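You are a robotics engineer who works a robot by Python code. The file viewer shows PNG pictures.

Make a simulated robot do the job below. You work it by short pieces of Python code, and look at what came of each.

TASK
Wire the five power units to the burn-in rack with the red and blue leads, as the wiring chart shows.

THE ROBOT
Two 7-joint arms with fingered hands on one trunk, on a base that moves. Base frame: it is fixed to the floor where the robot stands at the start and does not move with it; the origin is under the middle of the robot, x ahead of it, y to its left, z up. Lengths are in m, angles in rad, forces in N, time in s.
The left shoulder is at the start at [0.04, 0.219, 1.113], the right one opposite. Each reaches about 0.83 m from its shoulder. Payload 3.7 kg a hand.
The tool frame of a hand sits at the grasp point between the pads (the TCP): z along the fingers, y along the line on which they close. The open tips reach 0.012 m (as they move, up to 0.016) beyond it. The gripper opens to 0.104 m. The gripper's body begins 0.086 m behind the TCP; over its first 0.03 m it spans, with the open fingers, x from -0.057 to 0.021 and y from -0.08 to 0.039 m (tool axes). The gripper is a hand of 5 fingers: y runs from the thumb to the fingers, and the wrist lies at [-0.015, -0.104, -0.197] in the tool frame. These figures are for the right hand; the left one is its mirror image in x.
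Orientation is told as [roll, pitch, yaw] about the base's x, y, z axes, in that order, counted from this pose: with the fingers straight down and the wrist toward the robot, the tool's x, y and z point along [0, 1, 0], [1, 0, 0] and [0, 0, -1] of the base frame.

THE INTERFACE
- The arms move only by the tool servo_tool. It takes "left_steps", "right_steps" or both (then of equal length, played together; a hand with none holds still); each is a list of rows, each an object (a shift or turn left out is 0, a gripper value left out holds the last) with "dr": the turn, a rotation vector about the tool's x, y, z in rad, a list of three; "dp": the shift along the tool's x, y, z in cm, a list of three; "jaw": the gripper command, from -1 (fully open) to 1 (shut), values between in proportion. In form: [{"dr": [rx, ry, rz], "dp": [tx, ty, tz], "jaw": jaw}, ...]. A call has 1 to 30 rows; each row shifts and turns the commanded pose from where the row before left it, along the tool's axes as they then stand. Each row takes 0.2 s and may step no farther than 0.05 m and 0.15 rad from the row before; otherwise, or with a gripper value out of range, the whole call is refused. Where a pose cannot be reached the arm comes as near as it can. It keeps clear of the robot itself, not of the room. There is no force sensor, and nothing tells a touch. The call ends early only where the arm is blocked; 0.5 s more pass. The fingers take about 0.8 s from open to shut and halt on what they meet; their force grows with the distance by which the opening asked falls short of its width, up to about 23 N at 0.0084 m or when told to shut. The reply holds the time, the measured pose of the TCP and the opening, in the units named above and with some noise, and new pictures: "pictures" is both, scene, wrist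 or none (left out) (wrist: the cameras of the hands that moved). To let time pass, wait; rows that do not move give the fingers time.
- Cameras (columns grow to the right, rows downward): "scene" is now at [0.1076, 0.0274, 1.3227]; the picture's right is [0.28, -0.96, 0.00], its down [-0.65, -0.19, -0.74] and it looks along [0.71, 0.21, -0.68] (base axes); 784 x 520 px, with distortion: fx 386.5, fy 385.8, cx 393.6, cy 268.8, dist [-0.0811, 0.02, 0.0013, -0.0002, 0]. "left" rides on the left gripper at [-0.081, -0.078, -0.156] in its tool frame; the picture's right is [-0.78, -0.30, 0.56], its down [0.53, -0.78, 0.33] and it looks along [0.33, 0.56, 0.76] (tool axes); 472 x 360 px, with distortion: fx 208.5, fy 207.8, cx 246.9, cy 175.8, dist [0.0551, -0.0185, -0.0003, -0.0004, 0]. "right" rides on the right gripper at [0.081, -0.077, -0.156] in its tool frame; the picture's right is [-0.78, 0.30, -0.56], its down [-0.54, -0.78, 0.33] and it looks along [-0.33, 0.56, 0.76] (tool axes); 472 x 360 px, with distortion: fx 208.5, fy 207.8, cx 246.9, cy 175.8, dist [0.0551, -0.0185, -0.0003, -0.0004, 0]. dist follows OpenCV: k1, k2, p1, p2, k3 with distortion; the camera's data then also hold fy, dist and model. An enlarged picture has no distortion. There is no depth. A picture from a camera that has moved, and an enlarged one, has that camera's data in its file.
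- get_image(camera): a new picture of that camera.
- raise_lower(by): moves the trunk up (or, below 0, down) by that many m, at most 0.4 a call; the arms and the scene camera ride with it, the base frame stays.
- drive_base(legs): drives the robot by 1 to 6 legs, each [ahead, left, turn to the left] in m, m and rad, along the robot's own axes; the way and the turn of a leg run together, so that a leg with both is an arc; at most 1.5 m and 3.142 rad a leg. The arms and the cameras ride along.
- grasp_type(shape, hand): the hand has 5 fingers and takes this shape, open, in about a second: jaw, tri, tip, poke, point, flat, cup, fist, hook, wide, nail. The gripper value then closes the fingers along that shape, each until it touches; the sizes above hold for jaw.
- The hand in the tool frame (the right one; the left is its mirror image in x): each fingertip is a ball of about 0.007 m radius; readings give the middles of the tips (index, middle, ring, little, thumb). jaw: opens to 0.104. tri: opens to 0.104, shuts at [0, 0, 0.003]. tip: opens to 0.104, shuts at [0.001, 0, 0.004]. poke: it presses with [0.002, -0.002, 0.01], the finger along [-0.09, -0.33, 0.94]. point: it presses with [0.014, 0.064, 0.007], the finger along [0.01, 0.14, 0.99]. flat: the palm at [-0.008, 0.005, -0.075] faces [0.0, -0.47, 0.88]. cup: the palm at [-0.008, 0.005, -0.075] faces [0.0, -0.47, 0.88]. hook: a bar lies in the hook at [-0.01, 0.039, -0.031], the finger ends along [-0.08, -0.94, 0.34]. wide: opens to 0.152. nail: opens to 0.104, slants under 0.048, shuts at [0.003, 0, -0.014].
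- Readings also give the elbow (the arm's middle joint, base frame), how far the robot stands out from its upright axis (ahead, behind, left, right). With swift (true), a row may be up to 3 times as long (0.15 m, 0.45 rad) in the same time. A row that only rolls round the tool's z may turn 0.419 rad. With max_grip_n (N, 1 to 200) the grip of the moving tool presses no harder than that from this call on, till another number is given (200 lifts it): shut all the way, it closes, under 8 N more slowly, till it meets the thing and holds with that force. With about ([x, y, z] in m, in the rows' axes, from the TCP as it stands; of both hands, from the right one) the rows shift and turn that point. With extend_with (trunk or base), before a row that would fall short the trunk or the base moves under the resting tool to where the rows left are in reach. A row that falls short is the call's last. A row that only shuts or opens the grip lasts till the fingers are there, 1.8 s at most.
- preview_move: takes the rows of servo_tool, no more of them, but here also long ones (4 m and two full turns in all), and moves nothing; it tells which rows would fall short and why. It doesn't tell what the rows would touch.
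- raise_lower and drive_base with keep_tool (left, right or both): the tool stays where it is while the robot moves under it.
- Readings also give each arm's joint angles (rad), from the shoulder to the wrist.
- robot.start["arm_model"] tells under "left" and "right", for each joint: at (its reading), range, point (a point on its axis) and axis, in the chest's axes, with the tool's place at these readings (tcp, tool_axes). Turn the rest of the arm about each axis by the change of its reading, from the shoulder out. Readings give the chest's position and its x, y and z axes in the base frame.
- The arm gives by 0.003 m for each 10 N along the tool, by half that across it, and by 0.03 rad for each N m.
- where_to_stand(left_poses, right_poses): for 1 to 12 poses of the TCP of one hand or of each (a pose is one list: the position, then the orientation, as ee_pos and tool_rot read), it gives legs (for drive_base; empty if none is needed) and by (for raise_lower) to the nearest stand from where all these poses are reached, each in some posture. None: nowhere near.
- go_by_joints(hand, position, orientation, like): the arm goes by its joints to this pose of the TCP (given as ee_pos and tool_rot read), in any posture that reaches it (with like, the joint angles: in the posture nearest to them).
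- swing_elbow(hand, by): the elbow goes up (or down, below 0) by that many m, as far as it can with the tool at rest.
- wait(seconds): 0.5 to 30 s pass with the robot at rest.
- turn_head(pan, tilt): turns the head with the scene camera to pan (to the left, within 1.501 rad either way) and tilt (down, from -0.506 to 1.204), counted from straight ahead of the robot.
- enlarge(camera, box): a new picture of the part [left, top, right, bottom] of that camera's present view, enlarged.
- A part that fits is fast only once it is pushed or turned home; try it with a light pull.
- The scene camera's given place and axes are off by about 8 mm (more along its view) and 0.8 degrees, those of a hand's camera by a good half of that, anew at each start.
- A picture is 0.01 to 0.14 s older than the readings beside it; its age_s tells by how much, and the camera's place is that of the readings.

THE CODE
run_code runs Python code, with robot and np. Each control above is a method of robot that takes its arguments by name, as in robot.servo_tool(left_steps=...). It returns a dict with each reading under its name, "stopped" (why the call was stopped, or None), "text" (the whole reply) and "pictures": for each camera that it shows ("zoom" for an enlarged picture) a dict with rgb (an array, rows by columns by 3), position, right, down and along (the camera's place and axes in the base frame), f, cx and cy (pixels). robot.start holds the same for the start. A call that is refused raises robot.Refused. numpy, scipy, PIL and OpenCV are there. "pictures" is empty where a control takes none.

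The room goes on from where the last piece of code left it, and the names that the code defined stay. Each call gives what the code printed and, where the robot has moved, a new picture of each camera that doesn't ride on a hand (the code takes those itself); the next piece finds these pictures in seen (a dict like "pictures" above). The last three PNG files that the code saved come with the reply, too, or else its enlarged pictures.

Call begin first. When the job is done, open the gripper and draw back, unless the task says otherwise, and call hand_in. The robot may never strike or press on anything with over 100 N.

Request:
begin()

```text
The code runs in /workdir/runs/start0.
time_s: 0.0
left_ee_pos: [0.3756, 0.387, 1.1875]
left_tool_rot: [-0.004, -0.001, 0.001]
left_finger_gap: 0.1037
left_shape: jaw
left_fingertips: [[-0.0067, 0.0577, 0.0026], [0.0115, 0.0586, 0.004], [0.0283, 0.0601, 0.0], [0.0436, 0.0572, -0.0193], [-0.0001, -0.059, 0.0019]]
left_joint angles: [0.197, 2.002, 0.424, 1.847, 1.929, -1.412, 0.431]
left_elbow: [0.0295, 0.5057, 1.2536]
right_ee_pos: [0.2913, -0.0455, 1.2201]
right_tool_rot: [-0.001, 0.0, 0.0]
right_finger_gap: 0.1037
right_shape: jaw
right_fingertips: [[0.0054, 0.0581, 0.0033], [-0.0107, 0.0594, 0.0038], [-0.0281, 0.0583, 0.0002], [-0.043, 0.0566, -0.0185], [0.0006, -0.0588, 0.002]]
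right_joint angles: [2.494, 0.471, -1.344, 1.962, -1.199, 1.792, -1.581]
right_elbow: [0.2122, -0.3446, 1.351]
trunk travel left (down, up): [-0.35, 0.121]
robot x, y, heading: [0.0008, 0.002, 0.002]
stands out: [0.452, 0.375, 0.581, 0.409]
chest position: [0.0002, 0.0021, 1.1121]
chest axes: [[1.0, 0.0, -0.0003], [0.0, 1.0, -0.0014], [0.0003, 0.0014, 1.0]]
head pan, tilt: [0.284, 0.742]
at 0 s; pictures: scene
```

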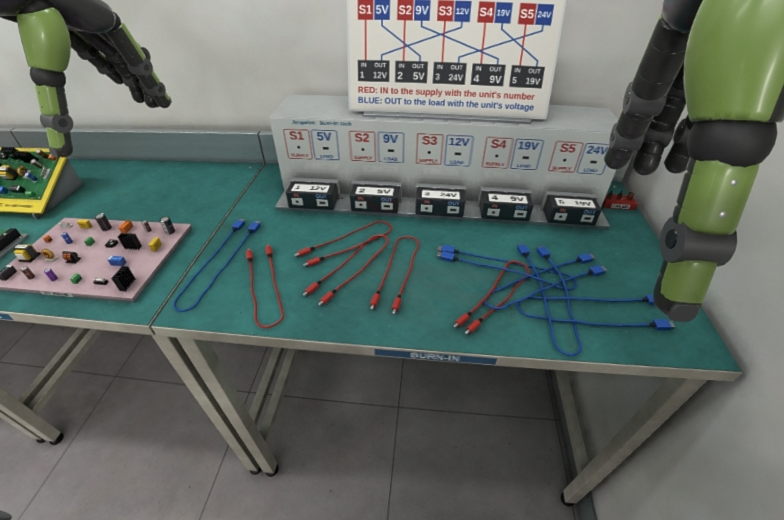

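```python
import numpy as np, cv2, json
from PIL import Image
print({k:(v if k not in('pictures','arm_model','text') else '...') for k,v in robot.start.items()})
print(robot.start['arm_model'])
def save(p,name):
    Image.fromarray(p['rgb']).save(name)
r=robot.enlarge(camera='scene',box=[340,0,570,130]); save(r['pictures']['zoom'],'a.png'); print(r['text'])
r=robot.enlarge(camera='scene',box=[270,110,450,230]); save(r['pictures']['zoom'],'b.png')
r=robot.enlarge(camera='scene',box=[440,110,620,230]); save(r['pictures']['zoom'],'c.png')
print({k:v for k,v in r['pictures']['zoom'].items() if k!='rgb'}, r['pictures']['zoom']['rgb'].shape)
```

```text
{'stopped': None, 'text': '...', 'time_s': 0.0, 'left_ee_pos': [0.3756, 0.387, 1.1875], 'left_tool_rot': [-0.004, -0.001, 0.001], 'left_finger_gap': 0.1037, 'left_shape': 'jaw', 'left_fingertips': [[-0.0067, 0.0577, 0.0026], [0.0115, 0.0586, 0.004], [0.0283, 0.0601, 0.0], [0.0436, 0.0572, -0.0193], [-0.0001, -0.059, 0.0019]], 'left_joint angles': [0.197, 2.002, 0.424, 1.847, 1.929, -1.412, 0.431], 'left_elbow': [0.0295, 0.5057, 1.2536], 'right_ee_pos': [0.2913, -0.0455, 1.2201], 'right_tool_rot': [-0.001, 0.0, 0.0], 'right_finger_gap': 0.1037, 'right_shape': 'jaw', 'right_fingertips': [[0.0054, 0.0581, 0.0033], [-0.0107, 0.0594, 0.0038], [-0.0281, 0.0583, 0.0002], [-0.043, 0.0566, -0.0185], [0.0006, -0.0588, 0.002]], 'right_joint angles': [2.494, 0.471, -1.344, 1.962, -1.199, 1.792, -1.581], 'right_elbow': [0.2122, -0.3446, 1.351], 'trunk travel left (down, up)': [-0.35, 0.121], 'robot x, y, heading': [0.0008, 0.002, 0.002], 'stands out': [0.452, 0.375, 0.581, 0.409], 'chest position': [0.0002, 0.0021, 1.1121], 'chest axes': [[1.0, 0.0, -0.0003], [0.0, 1.0, -0.0014], [0.0003, 0.0014, 1.0]], 'head pan, tilt': [0.284, 0.742], 'pictures':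 '...', 'arm_model': '...'}
{'left': {'at': [0.19722, 2.00189, 0.42446, 1.84586, 1.92894, -1.41215, 0.43127], 'range': [[-1.15192, 2.96706], [-0.40143, 2.56563], [-2.56563, 2.56563], [0.03491, 2.51327], [-2.86234, 2.86234], [-2.00713, 2.00713], [-3.00197, 3.00197]], 'point': [[0.0397, 0.149, 0.0008], [0.0397, 0.2176, 0.0009], [0.0319, 0.304, 0.04], [0.0301, 0.5021, 0.1422], [0.109, 0.4799, 0.1918], [0.2706, 0.3977, 0.2741], [0.3037, 0.3978, 0.2302]], 'axis': [[0.0, -1.0, -0.0014], [0.9806, -0.0003, 0.1962], [0.082, -0.9079, -0.4111], [0.5662, 0.3818, -0.7305], [-0.8116, 0.413, -0.4132], [-0.3333, -0.9082, -0.2532], [-0.6021, -0.0016, 0.7984]], 'slides': [False, False, False, False, False, False, False], 'tcp': [0.3751, 0.3831, 0.0768], 'tool_axes': [[-0.0006, 1.0, 0.0016], [1.0, 0.0006, 0.0003], [0.0003, 0.0016, -1.0]]}, 'right': {'at': [2.49408, 0.47194, -1.34303, 1.96192, -1.19869, 1.79193, -1.58074], 'range': [[-1.15192, 2.96706], [-0.40143, 2.56563], [-2.56563, 2.56563], [0.03491, 2.51327], [-2.86234, 2.86234], [-2.00713, 2.00713], [-3.00197, 3.00197]], 'point': [[0.0397, -0.1522, 0.0004], [0.0397, -0.2207, 0.0003], [0.0908, -0.2641, 0.0678], [0.2118, -0.3479, 0.2353], [0.2107, -0.2583, 0.2693], [0.186, -0.0642, 0.3057], [0.2191, -0.0641, 0.2618]], 'axis': [[0.0, -1.0, -0.0014], [0.7978, 0.0009, -0.603], [0.537, -0.4557, 0.7099], [-0.8391, -0.2018, 0.5052], [-0.1243, 0.9752, 0.183], [-0.7984, 0.0111, -0.602], [0.602, 0.0016, -0.7985]], 'slides': [False, False, False, False, False, False, False], 'tcp': [0.2905, -0.0488, 0.1085], 'tool_axes': [[0.0001, 1.0, 0.002], [1.0, -0.0001, 0.0003], [0.0003, 0.002, -1.0]]}}
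3.24 times; it has an f, cx and cy of its own
{'position': array([0.1076, 0.0274, 1.3227]), 'right': array([ 0.2804, -0.9599,  0.0013]), 'down': array([-0.6488, -0.1905, -0.7368]), 'along': array([ 0.7075,  0.2057, -0.6761]), 'f': 1583.0, 'cx': -186.5, 'cy': 680.2, 'age_s': 0.026} (521, 784, 3)
at 0 s; pictures: a.png, b.png, c.png
```

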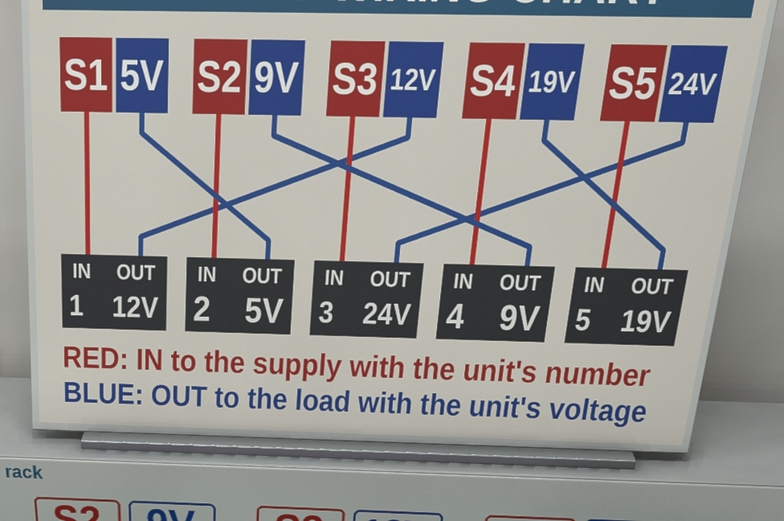

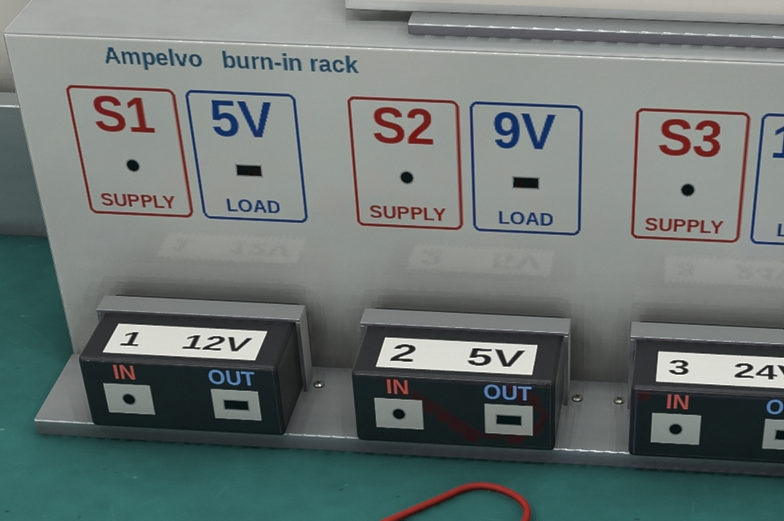

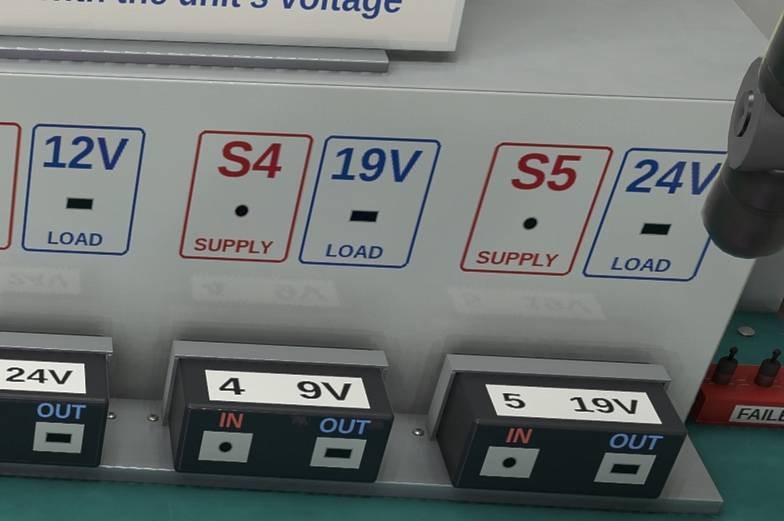

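```python
r=robot.enlarge(camera='scene',box=[160,205,340,335]); save(r['pictures']['zoom'],'a.png')
r=robot.enlarge(camera='scene',box=[280,205,460,335]); save(r['pictures']['zoom'],'b.png')
r=robot.enlarge(camera='scene',box=[425,220,690,370]); save(r['pictures']['zoom'],'c.png')
```

```text
at 0 s; pictures: a.png, b.png, c.png
```

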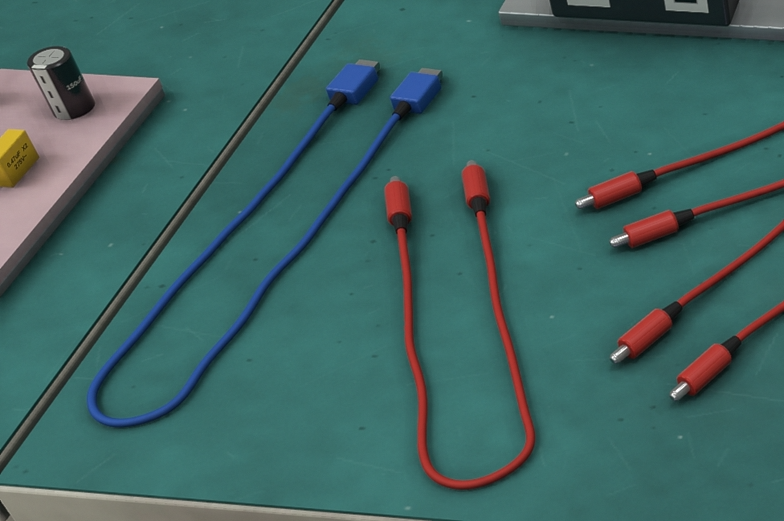

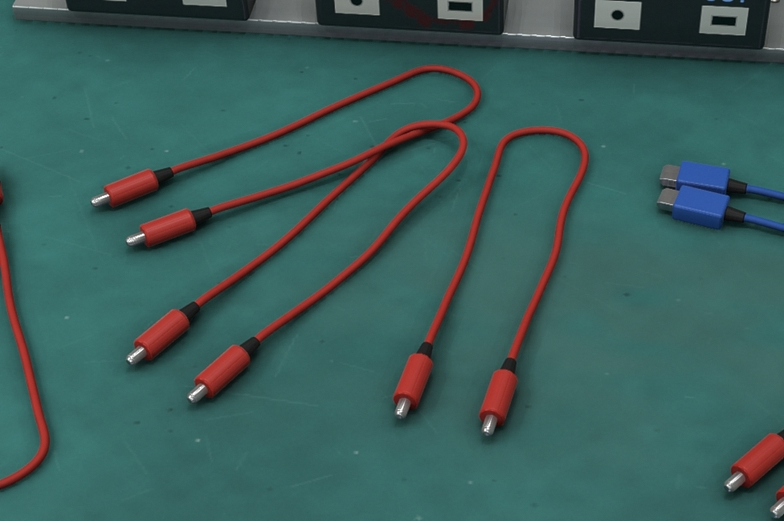

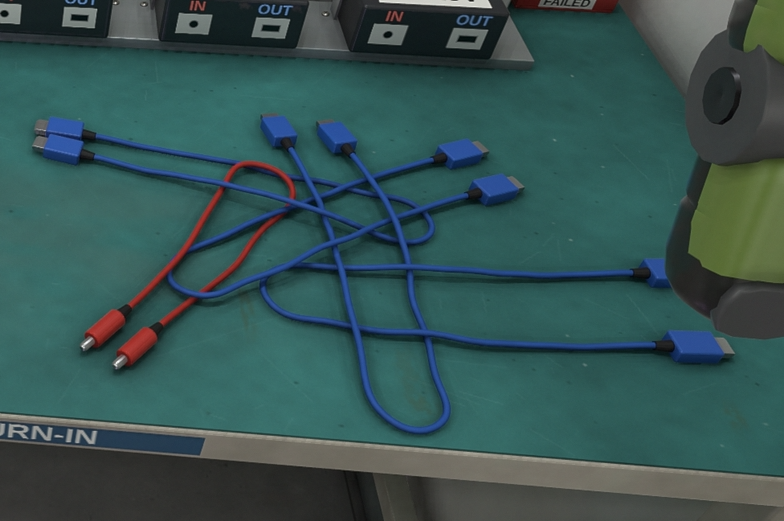

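```python
r=robot.enlarge(camera='scene',box=[215,210,275,250]); save(r['pictures']['zoom'],'a.png');print(r['text'])
r=robot.enlarge(camera='scene',box=[345,180,405,220]); save(r['pictures']['zoom'],'b.png')
r=robot.enlarge(camera='scene',box=[420,235,480,275]); save(r['pictures']['zoom'],'c.png')
import time
```

```text
12.54 times; it has an f, cx and cy of its own
at 0 s; pictures: a.png, b.png, c.png
```

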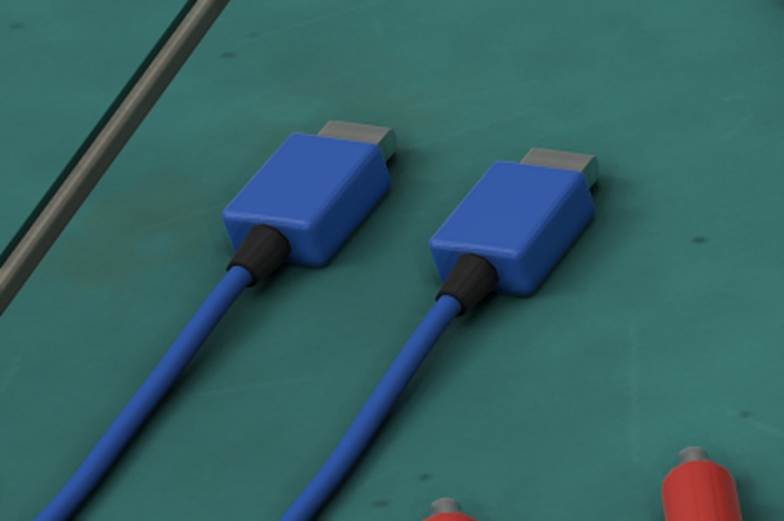

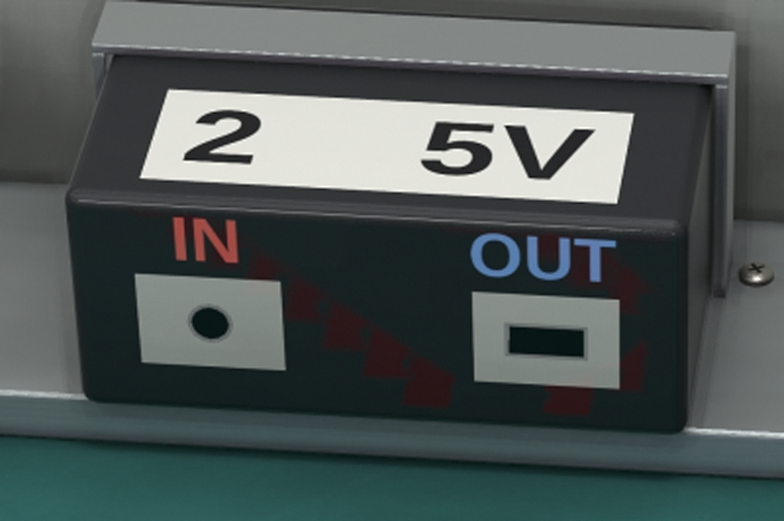

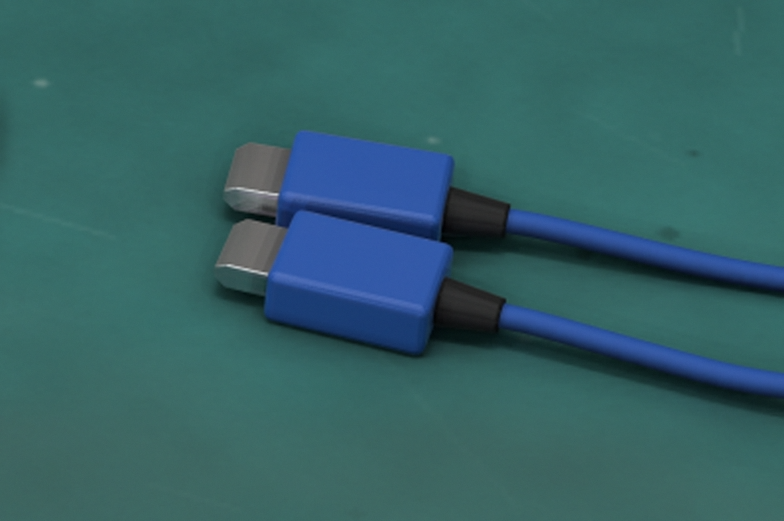

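```python
lib = r'''
import numpy as np, cv2, json, time, pickle
from PIL import Image, ImageDraw
from scipy.spatial.transform import Rotation as Rot
np.set_printoptions(precision=4,suppress=True,linewidth=160)
R0=np.array([[0,1,0],[1,0,0],[0,0,-1.]]).T
def rpy2R(rpy): return Rot.from_euler('xyz',rpy).as_matrix()@R0
def R2rpy(R): return Rot.from_matrix(R@R0.T).as_euler('xyz')
def unit(v): v=np.array(v,float); return v/np.linalg.norm(v)
def save(p,name):
    Image.fromarray(p['rgb'] if isinstance(p,dict) else p).save(name)
def camR(p):
    M=np.array([p['right'],p['down'],p['along']],float).T
    U,S,Vt=np.linalg.svd(M); return U@Vt
def Kof(p): return np.array([[p['f'],0,p['cx']],[0,p.get('fy',p['f']),p['cy']],[0,0,1.]])
def ray(p,u,v):
    if p.get('dist') is not None:
        xy=cv2.undistortPoints(np.array([[[u,v]]],float),Kof(p),np.array(p['dist'],float))[0,0]
    else: xy=[(u-p['cx'])/p['f'],(v-p['cy'])/p['f']]
    return np.array(p['position'],float),unit(camR(p)@np.array([xy[0],xy[1],1.]))
def proj(p,X):
    X=np.atleast_2d(np.array(X,float)); Y=(X-p['position'])@camR(p)
    d=np.array(p['dist'],float) if p.get('dist') is not None else np.zeros(5)
    return cv2.projectPoints(Y,np.zeros(3),np.zeros(3),Kof(p),d)[0].reshape(-1,2).squeeze()
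def hit(p,u,v,val,ax=2):
    o,d=ray(p,u,v); return o+d*(val-o[ax])/d[ax]
def tri(rays):
    A=np.zeros((3,3));b=np.zeros(3)
    for o,d in rays:
        M=np.eye(3)-np.outer(d,d);A+=M;b+=M@o
    X=np.linalg.solve(A,b)
    return X,[float(np.linalg.norm(np.cross(X-o,d))) for o,d in rays]
'''
open('lib.py','w').write(lib); exec(lib)
rl=robot.get_image(camera='left'); rr=robot.get_image(camera='right')
print(rl['text']); print({k:v for k,v in rl['pictures']['left'].items() if k!='rgb'})
save(rl['pictures']['left'],'a.png'); save(rr['pictures']['right'],'b.png')
print({k:v for k,v in robot.start['pictures']['scene'].items() if k!='rgb'})
print([m for m in dir(robot) if not m.startswith('_')])
```

```text
taken
{'position': array([0.2982, 0.3074, 1.34  ]), 'right': array([-0.2947, -0.7773, -0.5558]), 'down': array([-0.7778,  0.5331, -0.3331]), 'along': array([ 0.5552,  0.3341, -0.7617]), 'f': 208.5, 'cx': 246.9, 'cy': 175.8, 'fy': 207.8, 'dist': array([ 0.0551, -0.0185, -0.0003, -0.0004,  0.    ]), 'model': 'radial', 'age_s': 0.016}
{'position': array([0.1076, 0.0274, 1.3227]), 'right': array([ 0.2804, -0.9599,  0.0013]), 'down': array([-0.6488, -0.1905, -0.7368]), 'along': array([ 0.7075,  0.2057, -0.6761]), 'f': 386.5, 'cx': 393.6, 'cy': 268.8, 'fy': 385.8, 'dist': array([-0.0811,  0.02  ,  0.0013, -0.0002,  0.    ]), 'model': 'radial', 'age_s': 0.026}
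['Refused', 'start']
at 0 s; pictures: a.png, b.png
```

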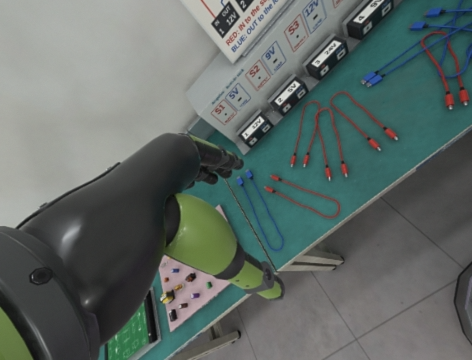

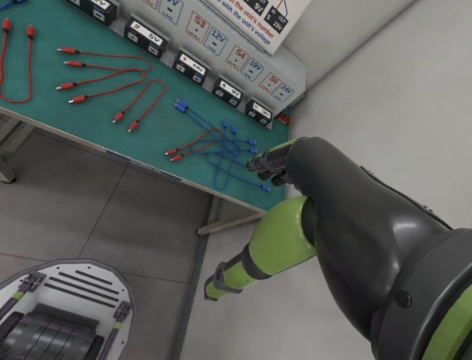

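```python
S0=robot.start['pictures']['scene']; L0=rl['pictures']['left']; Rr0=rr['pictures']['right']
for s,l,r_ in [((295,255),(292,165),(58,50)),((304,265),(305,167),(65,63)),((305,294),(329,179),(56,88)),((320,304),(345,179),(69,102)),((372,308),(380,151),(114,122)),((394,312),(397,139),(129,131))]:
    print(tri([ray(S0,*s),ray(L0,*l),ray(Rr0,*r_)]))
a=robot.enlarge(camera='left',box=[200,40,340,150])['pictures']['zoom']; save(a,'a.png')
b=robot.enlarge(camera='right',box=[160,20,300,130])['pictures']['zoom']; save(b,'b.png')
c=robot.enlarge(camera='scene',box=[270,90,620,240])['pictures']['zoom']; save(c,'c.png')
print(a['rgb'].shape,c['rgb'].shape)
```

```text
(array([0.6259, 0.3913, 0.8062]), [0.003958492992512141, 0.0018504597658288231, 0.004612200299279574])
(array([0.6028, 0.3612, 0.8045]), [0.005598001629305838, 0.004786156232850522, 0.002364417113152121])
(array([0.5318, 0.3262, 0.8039]), [0.005533035238312326, 0.0022304695475330776, 0.004254671689970309])
(array([0.5186, 0.2923, 0.7976]), [0.00808423521029821, 0.0070140926128016675, 0.0018511219766095014])
(array([0.5342, 0.1956, 0.8024]), [0.0060859195128079215, 0.005180062906367774, 0.0014833891915400253])
(array([0.5363, 0.1552, 0.8033]), [0.005516925580414722, 0.002927120635468974, 0.0030667979134313367])
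(357, 472, 3) (521, 784, 3)
at 0 s; pictures: a.png, b.png, c.png
```

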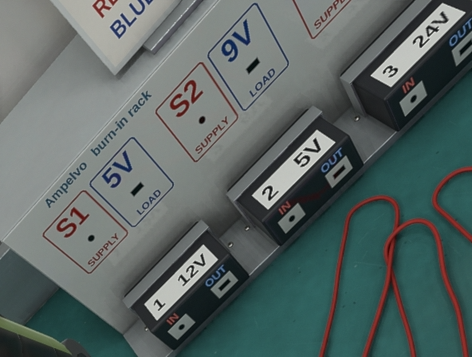

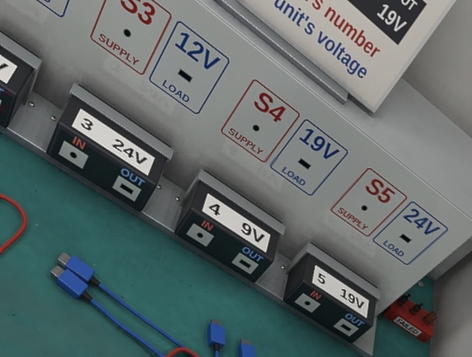

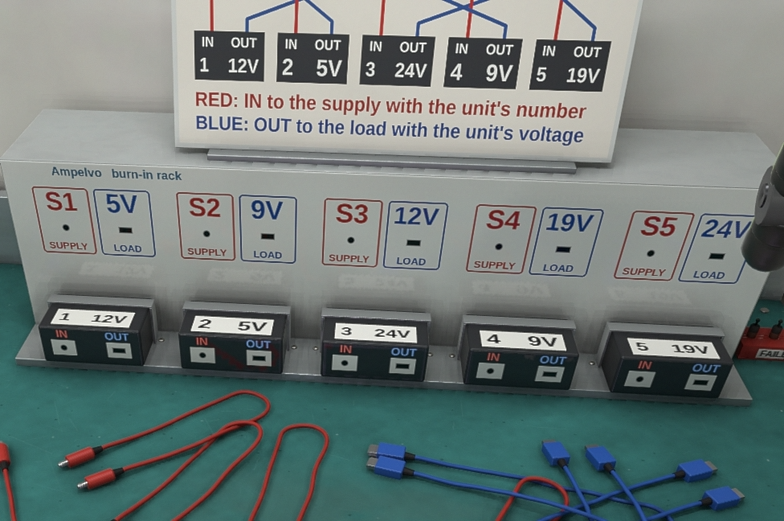

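```python
for n,s,l in [('S1',(66,227),(91,238)),('5V',(125,230),(137,190)),('S2',(206,233),(202,120)),('9V',(267,236),(250,68)),('in1',(64,347),(182,327)),('out1',(119,351),(225,284)),('in2',(202,355),(292,218)),('out2',(259,359),(339,171)),('in3',(345,363),(413,100))]:
    print(n,tri([ray(c,*s),ray(a,*l)]))
for n,s,l in [('S3',(351,240),(127,33)),('12',(413,243),(184,76)),('S4',(498,246),(255,128)),('19',(563,249),(304,163)),('S5',(650,253),(364,208)),('24',(716,256),(405,238)),('in3',(345,363),(73,155)),('out3',(403,367),(126,189)),('in4',(490,371),(199,235)),('out4',(549,374),(245,264)),('in5',(639,379),(308,304)),('out5',(703,383),(346,327))]:
    print(n,tri([ray(c,*s),ray(b,*l)]))
for uv in [(153,326),(740,373),(265,165),(277,207),(611,226),(0,313),(620,200)]:
    print(uv,hit(S0,*uv,0.795))
for uv in [(240,224),(254,226),(250,254),(268,249),(180,309),(265,327),(446,249),(446,257),(523,250),(543,252),(586,258),(598,270),(663,324),(460,321),(473,326),(570,355)]:
    print(uv,hit(S0,*uv,0.802))
```

```text
S1 (array([0.8575, 0.4798, 0.9276]), [0.00428837287470755, 0.004288372874707422])
5V (array([0.8695, 0.4168, 0.927 ]), [0.004468117571488313, 0.004468117571488076])
S2 (array([0.8853, 0.3308, 0.9277]), [0.0044665345488784595, 0.00446653454887824])
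9V (array([0.905 , 0.2698, 0.923 ]), [0.004985721049256102, 0.004985721049255943])
in1 (array([0.7809, 0.4624, 0.8283]), [0.004334783184528863, 0.004334783184528662])
out1 (array([0.794 , 0.4034, 0.8263]), [0.0036133805276468848, 0.0036133805276468292])
in2 (array([0.8111, 0.3146, 0.8264]), [0.0039293986152039925, 0.003929398615203938])
out2 (array([0.8256, 0.2549, 0.8235]), [0.0035890864870455714, 0.0035890864870455467])
in3 (array([0.8437, 0.1656, 0.8221]), [0.0050699237231082266, 0.00506992372310834])
S3 (array([0.8358, 0.1652, 0.9695]), [0.0013754160694394967, 0.0013754160694396079])
12 (array([0.8429, 0.1084, 0.971 ]), [0.0017359368842452593, 0.0017359368842451335])
S4 (array([0.8543, 0.0324, 0.9731]), [0.002221648120657544, 0.0022216481206575422])
19 (array([ 0.8722, -0.0249,  0.9696]), [0.0029184465390412716, 0.002918446539041292])
S5 (array([ 0.8851, -0.1014,  0.97  ]), [0.002930280229167063, 0.0029302802291670837])
24 (array([ 0.899 , -0.159 ,  0.9684]), [0.0034246418339431268, 0.0034246418339432217])
in3 (array([0.7797, 0.1529, 0.8707]), [0.0018728559901519913, 0.0018728559901518968])
out3 (array([0.791 , 0.0986, 0.8692]), [0.002421958209495542, 0.0024219582094955603])
in4 (array([0.8029, 0.0177, 0.8722]), [0.002728770572639873, 0.0027287705726398736])
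out4 (array([ 0.8134, -0.0369,  0.8722]), [0.0023420133361936497, 0.00234201333619364])
in5 (array([ 0.8287, -0.1186,  0.8721]), [0.00229971303224973, 0.0022997130322497464])
out5 (array([ 0.8471, -0.1759,  0.8667]), [0.00457645391484591, 0.004576453914845918])
(153, 326) [0.3941 0.5577 0.795 ]
(740, 373) [ 0.5779 -0.4282  0.795 ]
(265, 165) [0.9852 0.6739 0.795 ]
(277, 207) [0.7962 0.5283 0.795 ]
(611, 226) [ 0.9501 -0.2646  0.795 ]
(0, 313) [0.3295 0.8746 0.795 ]
(620, 200) [ 1.0822 -0.304   0.795 ]
(240, 224) [0.7001 0.5704 0.802 ]
(254, 226) [0.7021 0.5342 0.802 ]
(250, 254) [0.6119 0.4885 0.802 ]
(268, 249) [0.6372 0.46   0.802 ]
(180, 309) [0.4383 0.5301 0.802 ]
(265, 327) [0.4473 0.3571 0.802 ]
(446, 249) [0.7433 0.0969 0.802 ]
(446, 257) [0.7176 0.0921 0.802 ]
(523, 250) [ 0.7871 -0.0617  0.802 ]
(543, 252) [ 0.7927 -0.1034  0.802 ]
(586, 258) [ 0.799  -0.1926  0.802 ]
(598, 270) [ 0.7665 -0.214   0.802 ]
(663, 324) [ 0.6485 -0.3167  0.802 ]
(460, 321) [0.5557 0.037  0.802 ]
(473, 326) [0.5509 0.0136 0.802 ]
(570, 355) [ 0.5339 -0.1484  0.802 ]
at 0 s; pictures: none, as the robot has not moved
```

```python
t0=time.time()
r=robot.turn_head(pan=0,tilt=1.2); save(r['pictures']['scene'],'a.png'); print(r['text'])
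r=robot.turn_head(pan=-0.8,tilt=0.8); save(r['pictures']['scene'],'b.png')
print(time.time()-t0)
for sh in ['tip','nail','tri','jaw']:
    r=robot.grasp_type(shape=sh,hand='left'); print(sh,r['left_fingertips'],r['left_finger_gap'])
    for j in [0.5,0.75,1]:
        r=robot.servo_tool(left_steps=[{'jaw':j}]); print('  ',j,r['left_fingertips'],r['left_finger_gap'],r['left_ee_pos'],r['left_tool_rot'])
    print(time.time()-t0,r['time_s'])
r=robot.turn_head(pan=0.8,tilt=0.4)
```

```text
time_s: 1.3
left_ee_pos: [0.3751, 0.387, 1.1874]
left_tool_rot: [-0.004, -0.001, 0.001]
left_finger_gap: 0.1037
left_shape: jaw
left_fingertips: [[-0.0067, 0.0577, 0.0026], [0.0115, 0.0586, 0.004], [0.0283, 0.0601, 0.0], [0.0436, 0.0572, -0.0193], [-0.0001, -0.059, 0.0019]]
left_joint angles: [0.199, 2.0, 0.424, 1.847, 1.929, -1.414, 0.431]
left_elbow: [0.0311, 0.5032, 1.2511]
right_ee_pos: [0.2914, -0.0452, 1.2199]
right_tool_rot: [-0.002, 0.0, 0.0]
right_finger_gap: 0.1037
right_shape: jaw
right_fingertips: [[0.0054, 0.0581, 0.0033], [-0.0107, 0.0594, 0.0038], [-0.0281, 0.0583, 0.0002], [-0.043, 0.0566, -0.0185], [0.0006, -0.0588, 0.002]]
right_joint angles: [2.494, 0.471, -1.344, 1.962, -1.199, 1.792, -1.581]
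right_elbow: [0.2122, -0.3446, 1.351]
trunk travel left (down, up): [-0.35, 0.121]
robot x, y, heading: [0.0008, 0.002, 0.002]
stands out: [0.451, 0.375, 0.581, 0.409]
chest position: [0.0002, 0.0021, 1.1121]
chest axes: [[1.0, 0.0, -0.0002], [0.0, 1.0, -0.0014], [0.0002, 0.0014, 1.0]]
head pan, tilt: [0.0, 1.201]
4.316570043563843
tip [[0.0001, 0.0589, 0.0021], [0.0095, -0.0029, -0.0418], [0.0253, -0.0073, -0.0494], [0.0365, -0.008, -0.0547], [-0.0001, -0.059, 0.0019]] 0.0977
   0.5 [[-0.0011, 0.0201, 0.0036], [0.0088, -0.0039, -0.0469], [0.0249, -0.0065, -0.0565], [0.0361, -0.0081, -0.0619], [-0.0004, -0.0214, 0.003]] 0.0233 [0.3757, 0.3846, 1.1892] [-0.004, -0.001, 0.001]
   0.75 [[-0.0014, 0.0127, 0.004], [0.0088, -0.0039, -0.0469], [0.0263, -0.007, -0.0547], [0.0361, -0.0081, -0.0619], [0.0, -0.0137, 0.0039]] 0.0117 [0.3756, 0.3848, 1.1891] [-0.004, -0.001, 0.001]
   1 [[-0.003, 0.0044, 0.0042], [0.0084, -0.0038, -0.0473], [0.0251, -0.0077, -0.0556], [0.0355, -0.0083, -0.0637], [0.0001, -0.0049, 0.0037]] 0.0001 [0.3756, 0.3848, 1.1891] [-0.004, -0.001, 0.001]
7.138683795928955 8.4
nail [[-0.0006, 0.0509, 0.0032], [0.009, -0.0046, -0.0471], [0.0251, -0.0077, -0.0556], [0.0355, -0.0083, -0.0637], [0.0007, -0.0541, 0.003]] 0.0955
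   0.5 [[-0.0017, 0.0199, -0.0144], [0.0098, -0.0043, -0.0477], [0.0251, -0.0077, -0.0556], [0.0355, -0.0074, -0.0617], [-0.0018, -0.0212, -0.0145]] 0.027 [0.3756, 0.3848, 1.1891] [-0.004, -0.001, 0.001]
   0.75 [[-0.0025, 0.0128, -0.0144], [0.009, -0.0036, -0.047], [0.0251, -0.0077, -0.0556], [0.0355, -0.0074, -0.0617], [-0.0027, -0.0146, -0.0154]] 0.0137 [0.3756, 0.3848, 1.1891] [-0.004, -0.001, 0.001]
   1 [[-0.0054, 0.0053, -0.0132], [0.0088, -0.0051, -0.0467], [0.0251, -0.0077, -0.0556], [0.0355, -0.0074, -0.0617], [-0.0028, -0.0068, -0.0147]] 0.0001 [0.3756, 0.3848, 1.1891] [-0.004, -0.001, 0.001]
10.187609195709229 14.2
tri [[-0.0076, 0.0554, 0.0033], [0.0099, 0.0567, 0.0041], [0.0251, -0.0077, -0.0556], [0.0355, -0.0074, -0.0617], [-0.0004, -0.0561, 0.003]] 0.0979
   0.5 [[-0.0095, 0.0182, 0.0029], [0.0087, 0.0175, 0.0031], [0.0251, -0.0077, -0.0556], [0.0355, -0.0074, -0.0617], [-0.0003, -0.0166, 0.0017]] 0.0266 [0.3756, 0.3848, 1.1891] [-0.004, -0.001, 0.001]
   0.75 [[-0.0079, 0.0116, 0.0027], [0.0087, 0.0129, 0.003], [0.0238, -0.007, -0.0565], [0.0367, -0.0078, -0.0637], [-0.0002, -0.0105, 0.0025]] 0.0138 [0.3756, 0.3848, 1.1891] [-0.004, -0.001, 0.001]
   1 [[-0.0088, 0.0022, 0.0033], [0.0079, 0.0019, 0.0027], [0.0251, -0.007, -0.057], [0.0367, -0.0078, -0.0637], [0.0, -0.0034, 0.0015]] 0.0 [0.3756, 0.3848, 1.1891] [-0.004, -0.001, 0.001]
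13.083816051483154 19.8
jaw [[-0.007, 0.0525, 0.005], [0.0113, 0.0556, 0.0041], [0.029, 0.0548, 0.0022], [0.0445, 0.0467, -0.0139], [0.0003, -0.0552, 0.0031]] 0.0969
   0.5 [[-0.0064, 0.0202, 0.0041], [0.0107, 0.02, 0.0043], [0.0276, 0.0211, -0.0008], [0.0429, 0.0229, -0.012], [-0.0002, -0.0196, 0.0027]] 0.0268 [0.3756, 0.3848, 1.1891] [-0.004, -0.001, 0.001]
   0.75 [[-0.0052, 0.0116, 0.0044], [0.0107, 0.013, 0.0028], [0.0279, 0.0142, -0.0002], [0.0429, 0.0166, -0.012], [-0.0004, -0.0136, 0.0032]] 0.0135 [0.3756, 0.3848, 1.1891] [-0.004, -0.001, 0.001]
   1 [[-0.0062, 0.0042, 0.0044], [0.0111, 0.0023, 0.0034], [0.0287, 0.003, -0.0007], [0.043, 0.0059, -0.0125], [0.0001, -0.0048, 0.0021]] 0.0 [0.3756, 0.3848, 1.1891] [-0.004, -0.001, 0.001]
16.18253993988037 25.5
at 28 s; pictures: scene, a.png, b.png
```

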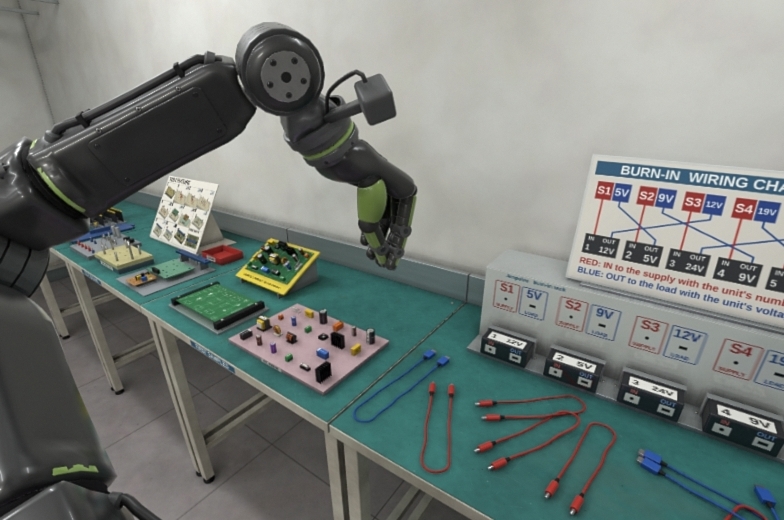

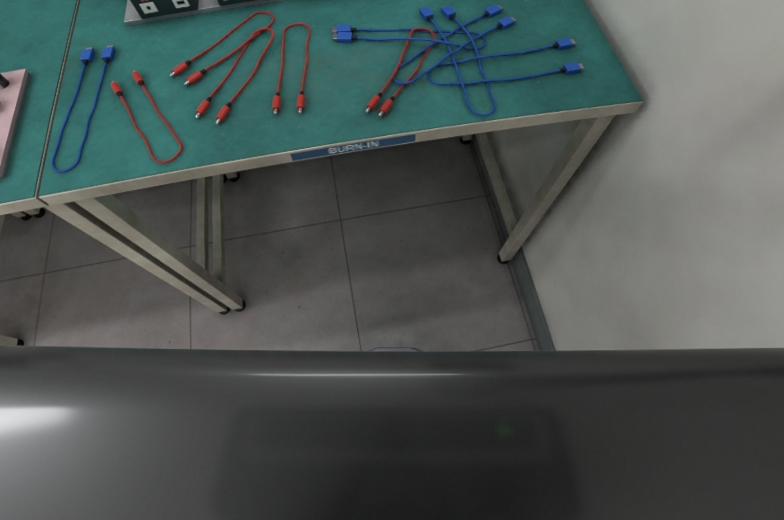

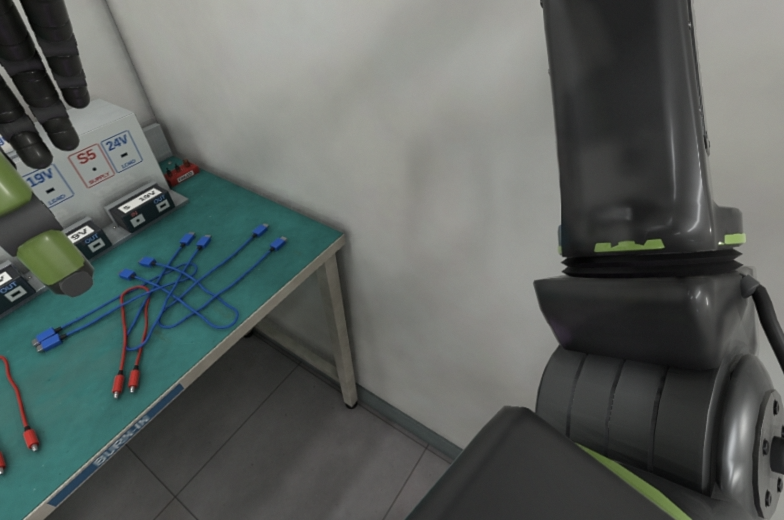

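```python
lib2 = r'''
ST={'r':None}
def call(name,**k):
    r=getattr(robot,name)(**k)
    if 'left_ee_pos' in r: ST['r']=r
    if r.get('stopped'): print('!! STOPPED',name,r['stopped'])
    return r
def pose(h):
    r=ST['r']; return np.array(r[h+'_ee_pos'],float),rpy2R(r[h+'_tool_rot'])
def rows_between(p0,Ra,p1,Rb,step=0.03,rstep=0.1,nmin=1):
    rv=Rot.from_matrix(Ra.T@Rb).as_rotvec(); d=np.array(p1)-p0
    n=int(max(nmin,np.ceil(np.linalg.norm(d)/step),np.ceil(np.linalg.norm(rv)/rstep)))
    rows=[];R=Ra.copy();dR=Rot.from_rotvec(rv/n).as_matrix()
    for i in range(n):
        rows.append({'dp':[float(x) for x in R.T@d/n*100],'dr':[float(x) for x in rv/n]}); R=R@dR
    return rows
def run_rows(h,rows,**k):
    for i in range(0,len(rows),30):
        r=call('servo_tool',**{h+'_steps':rows[i:i+30]},**k)
        if r.get('stopped'): break
    return r
def path_rows(h,wps,step=0.03,rstep=0.1):
    p,R=pose(h); rows=[]
    for q,Q in wps:
        q=p if q is None else np.array(q,float); Q=R if Q is None else Q
        rows+=rows_between(p,R,q,Q,step,rstep); p,R=q,Q
    return rows,p,R
def perr(h,p,R):
    p0,Ra=pose(h); return p-p0,Rot.from_matrix(R@Ra.T).as_rotvec()
def goto(h,p=None,R=None,step=0.03,rstep=0.1,jaw=None,via=[],**k):
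    rows,p,R=path_rows(h,list(via)+[(p,R)],step,rstep)
    if jaw is not None: rows[0]['jaw']=jaw
    r=run_rows(h,rows,**k)
    e,er=perr(h,p,R)
    if np.linalg.norm(e)>0.003 or np.linalg.norm(er)>0.03: print('!! goto err',h,e,er)
    return r
def shift(h,d,step=0.03,**k):
    p,R=pose(h); return run_rows(h,rows_between(p,R,p+np.array(d,float),R,step),**k)
def preview(h,p,R,via=[]):
    rows,p,R=path_rows(h,list(via)+[(p,R)],0.08,0.25)
    return robot.preview_move(**{h+'_steps':rows[:30]})
def jaw(h,j,**k): return call('servo_tool',**{h+'_steps':[{'jaw':float(j)}]},**k)
def img(c): return robot.get_image(camera=c)['pictures'][c]
def zoom(c,box): return robot.enlarge(camera=c,box=[int(round(b)) for b in box])['pictures']['zoom']
def Rz(a): return Rot.from_euler('z',a).as_matrix()
def Ry(a): return Rot.from_euler('y',a).as_matrix()
def Rx(a): return Rot.from_euler('x',a).as_matrix()
def graspR(h,head,tilt,roll=0):
    # plug heading (yaw of the plug's nose), hand leaning back by tilt, index side toward the nose
    B=np.array([[1,0,0],[0,-1,0],[0,0,-1.]]).T if h=='right' else np.array([[-1,0,0],[0,1,0],[0,0,-1.]]).T
    return Rz(head)@Rx(roll)@Ry(-tilt)@B
def stat():
    r=ST['r']
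    for h in('left','right'): print(h,r[h+'_ee_pos'],r[h+'_tool_rot'],'gap',r[h+'_finger_gap'],'q',r[h+'_joint angles'],'elbow',r[h+'_elbow'])
    print('base',r['robot x, y, heading'],'out',r['stands out'],'chest',r['chest position'],'t',r['time_s'])
def tile(ims,cols=2,name=None):
    ims=[i['rgb'] if isinstance(i,dict) else i for i in ims]
    H=max(i.shape[0] for i in ims);W=max(i.shape[1] for i in ims);n=(len(ims)+cols-1)//cols
    o=np.zeros((H*n,W*cols,3),np.uint8)
    for k,i in enumerate(ims): o[k//cols*H:k//cols*H+i.shape[0],k%cols*W:k%cols*W+i.shape[1]]=i
    if name: save(o,name)
    return o
'''
open('lib2.py','w').write(lib2); exec(lib2)
call('grasp_type',shape='tip',hand='left'); jaw('left',0.6)
stat()
R=graspR('left',0.19,0.6); print(R, R2rpy(R))
print(preview('left',[0.40,0.22,1.15],R)['text'])
```

```text
left [0.3756, 0.3848, 1.1891] [-0.004, -0.001, 0.001] gap 0.0212 q [0.195, 2.007, 0.428, 1.847, 1.934, -1.41, 0.435] elbow [0.0304, 0.5019, 1.2563]
right [0.2914, -0.0453, 1.2199] [-0.002, 0.0, 0.0] gap 0.1037 q [2.494, 0.471, -1.344, 1.962, -1.199, 1.792, -1.581] elbow [0.2122, -0.3446, 1.351]
base [0.0008, 0.002, 0.002] out [0.419, 0.375, 0.58, 0.409] chest [0.0001, 0.0021, 1.1121] t 30.9
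[[-0.8105 -0.1889  0.5545]
 [-0.1559  0.982   0.1066]
 [-0.5646  0.     -0.8253]] [-0.6     0.      1.7608]
left hand would fall short: row 8 (row 8: joint 2, 7 at its end (1 is at the shoulder); short by 0.011 m and 0.105 rad; another posture of the arm reaches the last pose; with extend_with the robot looks for a place from which the rows are in reach)
left fingertips at the last pose, as now bent (base frame): [[0.398, 0.237, 1.146], [0.367, 0.21, 1.182], [0.35, 0.204, 1.181], [0.338, 0.2, 1.179], [0.404, 0.203, 1.146]]
at 31 s; pictures: scene
```

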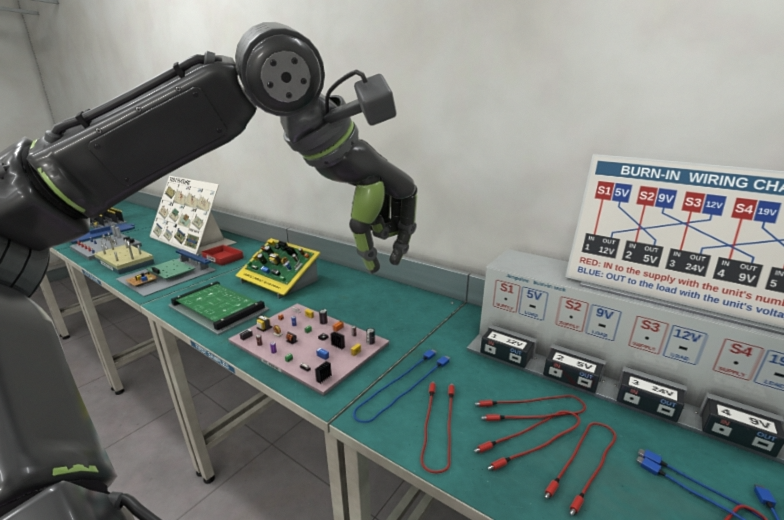

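```python
lib3 = r'''
AM=robot.start['arm_model']
_A={h:{k:np.array(v,float) for k,v in AM[h].items()} for h in AM}
def _rod(a,t):
    K=np.array([[0,-a[2],a[1]],[a[2],0,-a[0]],[-a[1],a[0],0]]); return np.eye(3)+np.sin(t)*K+(1-np.cos(t))*K@K
for h in _A:
    _A[h]['axis']/=np.linalg.norm(_A[h]['axis'],axis=1)[:,None]
    U,S,Vt=np.linalg.svd(_A[h]['tool_axes'].T); _A[h]['R']=U@Vt
def fk(h,q):
    A=_A[h];R=np.eye(3);t=np.zeros(3);P=[];W=[]
    for i in range(7):
        P.append(R@A['point'][i]+t);W.append(R@A['axis'][i])
        Ri=_rod(A['axis'][i],q[i]-A['at'][i]); ti=A['point'][i]-Ri@A['point'][i]
        t=R@ti+t;R=R@Ri
    return R@A['tcp']+t,R@A['R'],np.array(P),np.array(W)
def ik(h,p,R,q0,it=60,marg=0.03):
    A=_A[h];lo=A['range'][:,0]+marg;hi=A['range'][:,1]-marg;q=np.clip(np.array(q0,float),lo,hi)
    for k in range(it):
        pp,RR,P,W=fk(h,q); e=np.r_[p-pp,0.3*Rot.from_matrix(R@RR.T).as_rotvec()]
        if np.linalg.norm(e)<2e-4: return q,0.
        J=np.vstack([np.cross(W,pp-P).T,0.3*W.T]); free=np.ones(7,bool)
        for _ in range(3):
            Jf=J*free; dq=Jf.T@np.linalg.solve(Jf@Jf.T+4e-4*np.eye(6),e)
            bad=((q<=lo+1e-9)&(dq<0))|((q>=hi-1e-9)&(dq>0))
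            if not bad.any(): break
            free&=~bad
        m=np.abs(dq).max()
        if m>0.4: dq*=0.4/m
        q=np.clip(q+dq,lo,hi)
    return q,float(np.linalg.norm(e))
def margin(h,q):
    A=_A[h]['range']; return float(np.minimum(q-A[:,0],A[:,1]-q).min())
def ikall(h,p,R,n=20,seed=0):
    rng=np.random.default_rng(seed);A=_A[h]['range'];out=[]
    for i in range(n):
        q,e=ik(h,p,R,rng.uniform(A[:,0],A[:,1]),it=40)
        if e<1e-3: out.append(q)
    return out
def chest():
    r=ST['r']; U,S,Vt=np.linalg.svd(np.array(r['chest axes'],float).T); return np.array(r['chest position'],float),U@Vt
def tochest(p,R,C=None):
    c,Cm=chest() if C is None else C; return Cm.T@(np.array(p)-c),Cm.T@R
'''
open('lib3.py','w').write(lib3); exec(lib3)
for h in('left','right'):
    p,R,P,W=fk(h,ST['r'][h+'_joint angles']); c,C=chest(); print(c+C@p,R2rpy(C@R),pose(h)[0]); print(P)
t0=time.time()
for y in [-0.3,-0.15,0,0.15]:
  for x in [0.45,0.6]:
    s=ikall('right',np.array([x,y,-0.28]),graspR('right',0,0.6),n=24)
    s.sort(key=lambda q:-margin('right',q))
    print(x,y,len(s))
    for q in s[:3]: print('    ',q.round(2),round(margin('right',q),2),fk('right',q)[2][3].round(2))
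print(time.time()-t0)
```

```text
[0.3751 0.3831 1.1894] [-0.0009 -0.0005 -0.0003] [0.3756 0.3848 1.1891]
[[0.0397 0.149  0.0008]
 [0.0397 0.2176 0.0009]
 [0.0319 0.3038 0.0404]
 [0.0301 0.5014 0.1437]
 [0.1089 0.4788 0.1932]
 [0.2704 0.3959 0.2751]
 [0.3035 0.3959 0.2312]]
[ 0.2907 -0.0465  1.2203] [-0.0009  0.0001 -0.0001] [ 0.2914 -0.0453  1.2199]
[[ 0.0397 -0.1522  0.0004]
 [ 0.0397 -0.2207  0.0003]
 [ 0.0908 -0.264   0.0678]
 [ 0.2119 -0.3476  0.2354]
 [ 0.2108 -0.258   0.2693]
 [ 0.1862 -0.0638  0.3054]
 [ 0.2193 -0.0638  0.2615]]
0.45 -0.3 7
     [ 0.14  0.06 -0.13  2.2   2.48  1.79 -1.55] 0.22 [ 0.1  -0.24 -0.31]
     [ 1.16  0.95 -1.58  2.2   0.47 -1.93  2.96] 0.04 [ 0.22 -0.47 -0.08]
     [ 0.14 -0.36  0.13  2.2   2.26  1.46 -1.88] 0.04 [ 0.1  -0.11 -0.29]
0.6 -0.3 5
     [ 0.54  0.08 -0.16  1.6   2.57  1.63 -1.41] 0.29 [ 0.22 -0.24 -0.26]
     [ 1.32  0.7  -1.62  1.59  0.56 -1.64  2.75] 0.25 [ 0.29 -0.41 -0.06]
     [ 0.59  0.26 -0.37  1.6   2.77  1.72 -1.23] 0.09 [ 0.23 -0.29 -0.25]
0.45 -0.15 6
     [ 1.63  0.32 -2.08  2.02  1.02 -1.87 -2.75] 0.14 [ 0.35 -0.31  0.01]
     [ 1.55  0.36 -2.    2.02 -2.19  1.94  0.34] 0.06 [ 0.34 -0.32 -0.01]
     [ 1.54  0.37 -1.99  2.02  0.94 -1.95 -2.81] 0.05 [ 0.34 -0.32 -0.02]
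0.6 -0.15 6
     [ 0.69 -0.01 -0.59  1.43  2.64  1.86 -1.05] 0.14 [ 0.26 -0.21 -0.23]
     [ 1.16  0.3  -1.38  1.43 -2.77  1.9  -0.42] 0.1 [ 0.32 -0.3  -0.12]
     [ 0.56 -0.33 -0.18  1.43  2.18  1.61 -1.33] 0.07 [ 0.22 -0.11 -0.24]
0.45 0 3
     [ 1.59 -0.13 -2.01  1.61  1.2  -1.91 -2.74] 0.1 [ 0.35 -0.16 -0.  ]
     [ 1.55 -0.12 -1.97  1.61  1.16 -1.95 -2.76] 0.06 [ 0.35 -0.17 -0.01]
     [ 1.55 -0.12 -1.96  1.61 -1.99  1.95  0.38] 0.06 [ 0.35 -0.17 -0.01]
0.6 0 6
     [ 1.25 -0.16 -1.5   0.97 -2.68  1.87 -0.33] 0.13 [ 0.33 -0.15 -0.1 ]
     [ 1.4  -0.17 -1.77  0.97  0.8  -1.78  2.95] 0.05 [ 0.34 -0.15 -0.06]
     [ 0.84 -0.37 -0.66  0.97  2.54  1.84 -0.83] 0.03 [ 0.27 -0.09 -0.18]
0.45 0.15 0
0.6 0.15 0
5.112302303314209
at 31 s; pictures: none, as the robot has not moved
```

```python
for z in [0.1,0.2,0.3,0.4]:
    print(z,[hit(Rr0,u,v,z).round(2) for u,v in [(60,260),(100,266),(125,285),(138,320),(10,275)]],hit(L0,455,275,z).round(2))
R=graspR('left',-2.2,0.5)
print(preview('left',[0.33,0.42,1.1],R)['text'])
goto('left',[0.33,0.42,1.1],R); stat()
a=img('left'); save(a,'a.png')
```

```text
0.1 [array([0.21, 0.15, 0.1 ]), array([0.24, 0.01, 0.1 ]), array([ 0.2 , -0.13,  0.1 ]), array([ 0.1 , -0.27,  0.1 ]), array([0.11, 0.26, 0.1 ])] [0.22 0.16 0.1 ]
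0.2 [array([0.21, 0.14, 0.2 ]), array([0.24, 0.01, 0.2 ]), array([ 0.2 , -0.12,  0.2 ]), array([ 0.11, -0.24,  0.2 ]), array([0.12, 0.24, 0.2 ])] [0.23 0.17 0.2 ]
0.3 [array([0.21, 0.14, 0.3 ]), array([0.24, 0.01, 0.3 ]), array([ 0.21, -0.11,  0.3 ]), array([ 0.11, -0.22,  0.3 ]), array([0.13, 0.22, 0.3 ])] [0.24 0.19 0.3 ]
0.4 [array([0.21, 0.13, 0.4 ]), array([0.23, 0.01, 0.4 ]), array([ 0.21, -0.09,  0.4 ]), array([ 0.12, -0.2 ,  0.4 ]), array([0.14, 0.21, 0.4 ])] [0.24 0.2  0.4 ]
every row is in reach
left fingertips at the last pose, as now bent (base frame): [[0.342, 0.41, 1.097], [0.344, 0.448, 1.136], [0.353, 0.464, 1.137], [0.359, 0.475, 1.137], [0.315, 0.431, 1.096]]
left [0.3307, 0.4214, 1.0991] [-0.503, 0.002, -0.631] gap 0.0213 q [0.218, 1.553, 0.318, 1.541, 2.285, -1.731, -0.23] elbow [0.0561, 0.535, 1.1176]
right [0.2917, -0.0451, 1.2199] [-0.002, 0.0, 0.0] gap 0.1037 q [2.494, 0.473, -1.344, 1.963, -1.199, 1.792, -1.581] elbow [0.2122, -0.3446, 1.351]
base [0.0008, 0.002, 0.002] out [0.406, 0.374, 0.623, 0.409] chest [0.0011, 0.0023, 1.112] t 33.0
at 33 s; pictures: scene, a.png
```

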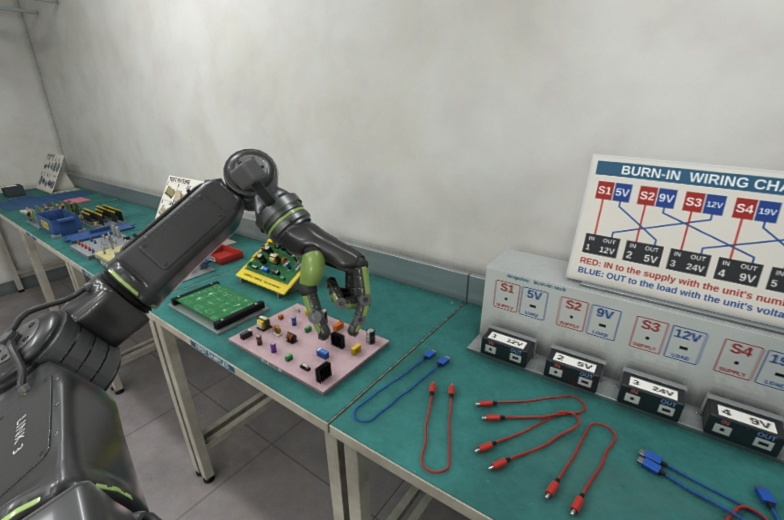

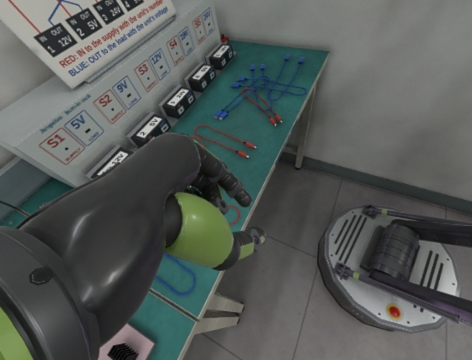

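```python
r=call('drive_base',legs=[[0.207,0.09,0.0],[0,0,0.185]]); stat()
r=call('turn_head',pan=0,tilt=0.75)
```

```text
left [0.4552, 0.5648, 1.0987] [-0.499, 0.002, -0.444] gap 0.0212 q [0.222, 1.548, 0.321, 1.543, 2.278, -1.735, -0.225] elbow [0.1664, 0.6309, 1.1148]
right [0.5025, 0.0998, 1.2191] [-0.002, 0.0, 0.186] gap 0.1036 q [2.494, 0.473, -1.344, 1.963, -1.199, 1.792, -1.581] elbow [0.4804, -0.2121, 1.3462]
base [0.205, 0.0908, 0.186] out [0.406, 0.374, 0.622, 0.409] chest [0.2091, 0.0921, 1.1125] t 35.7
at 37 s; pictures: scene
```

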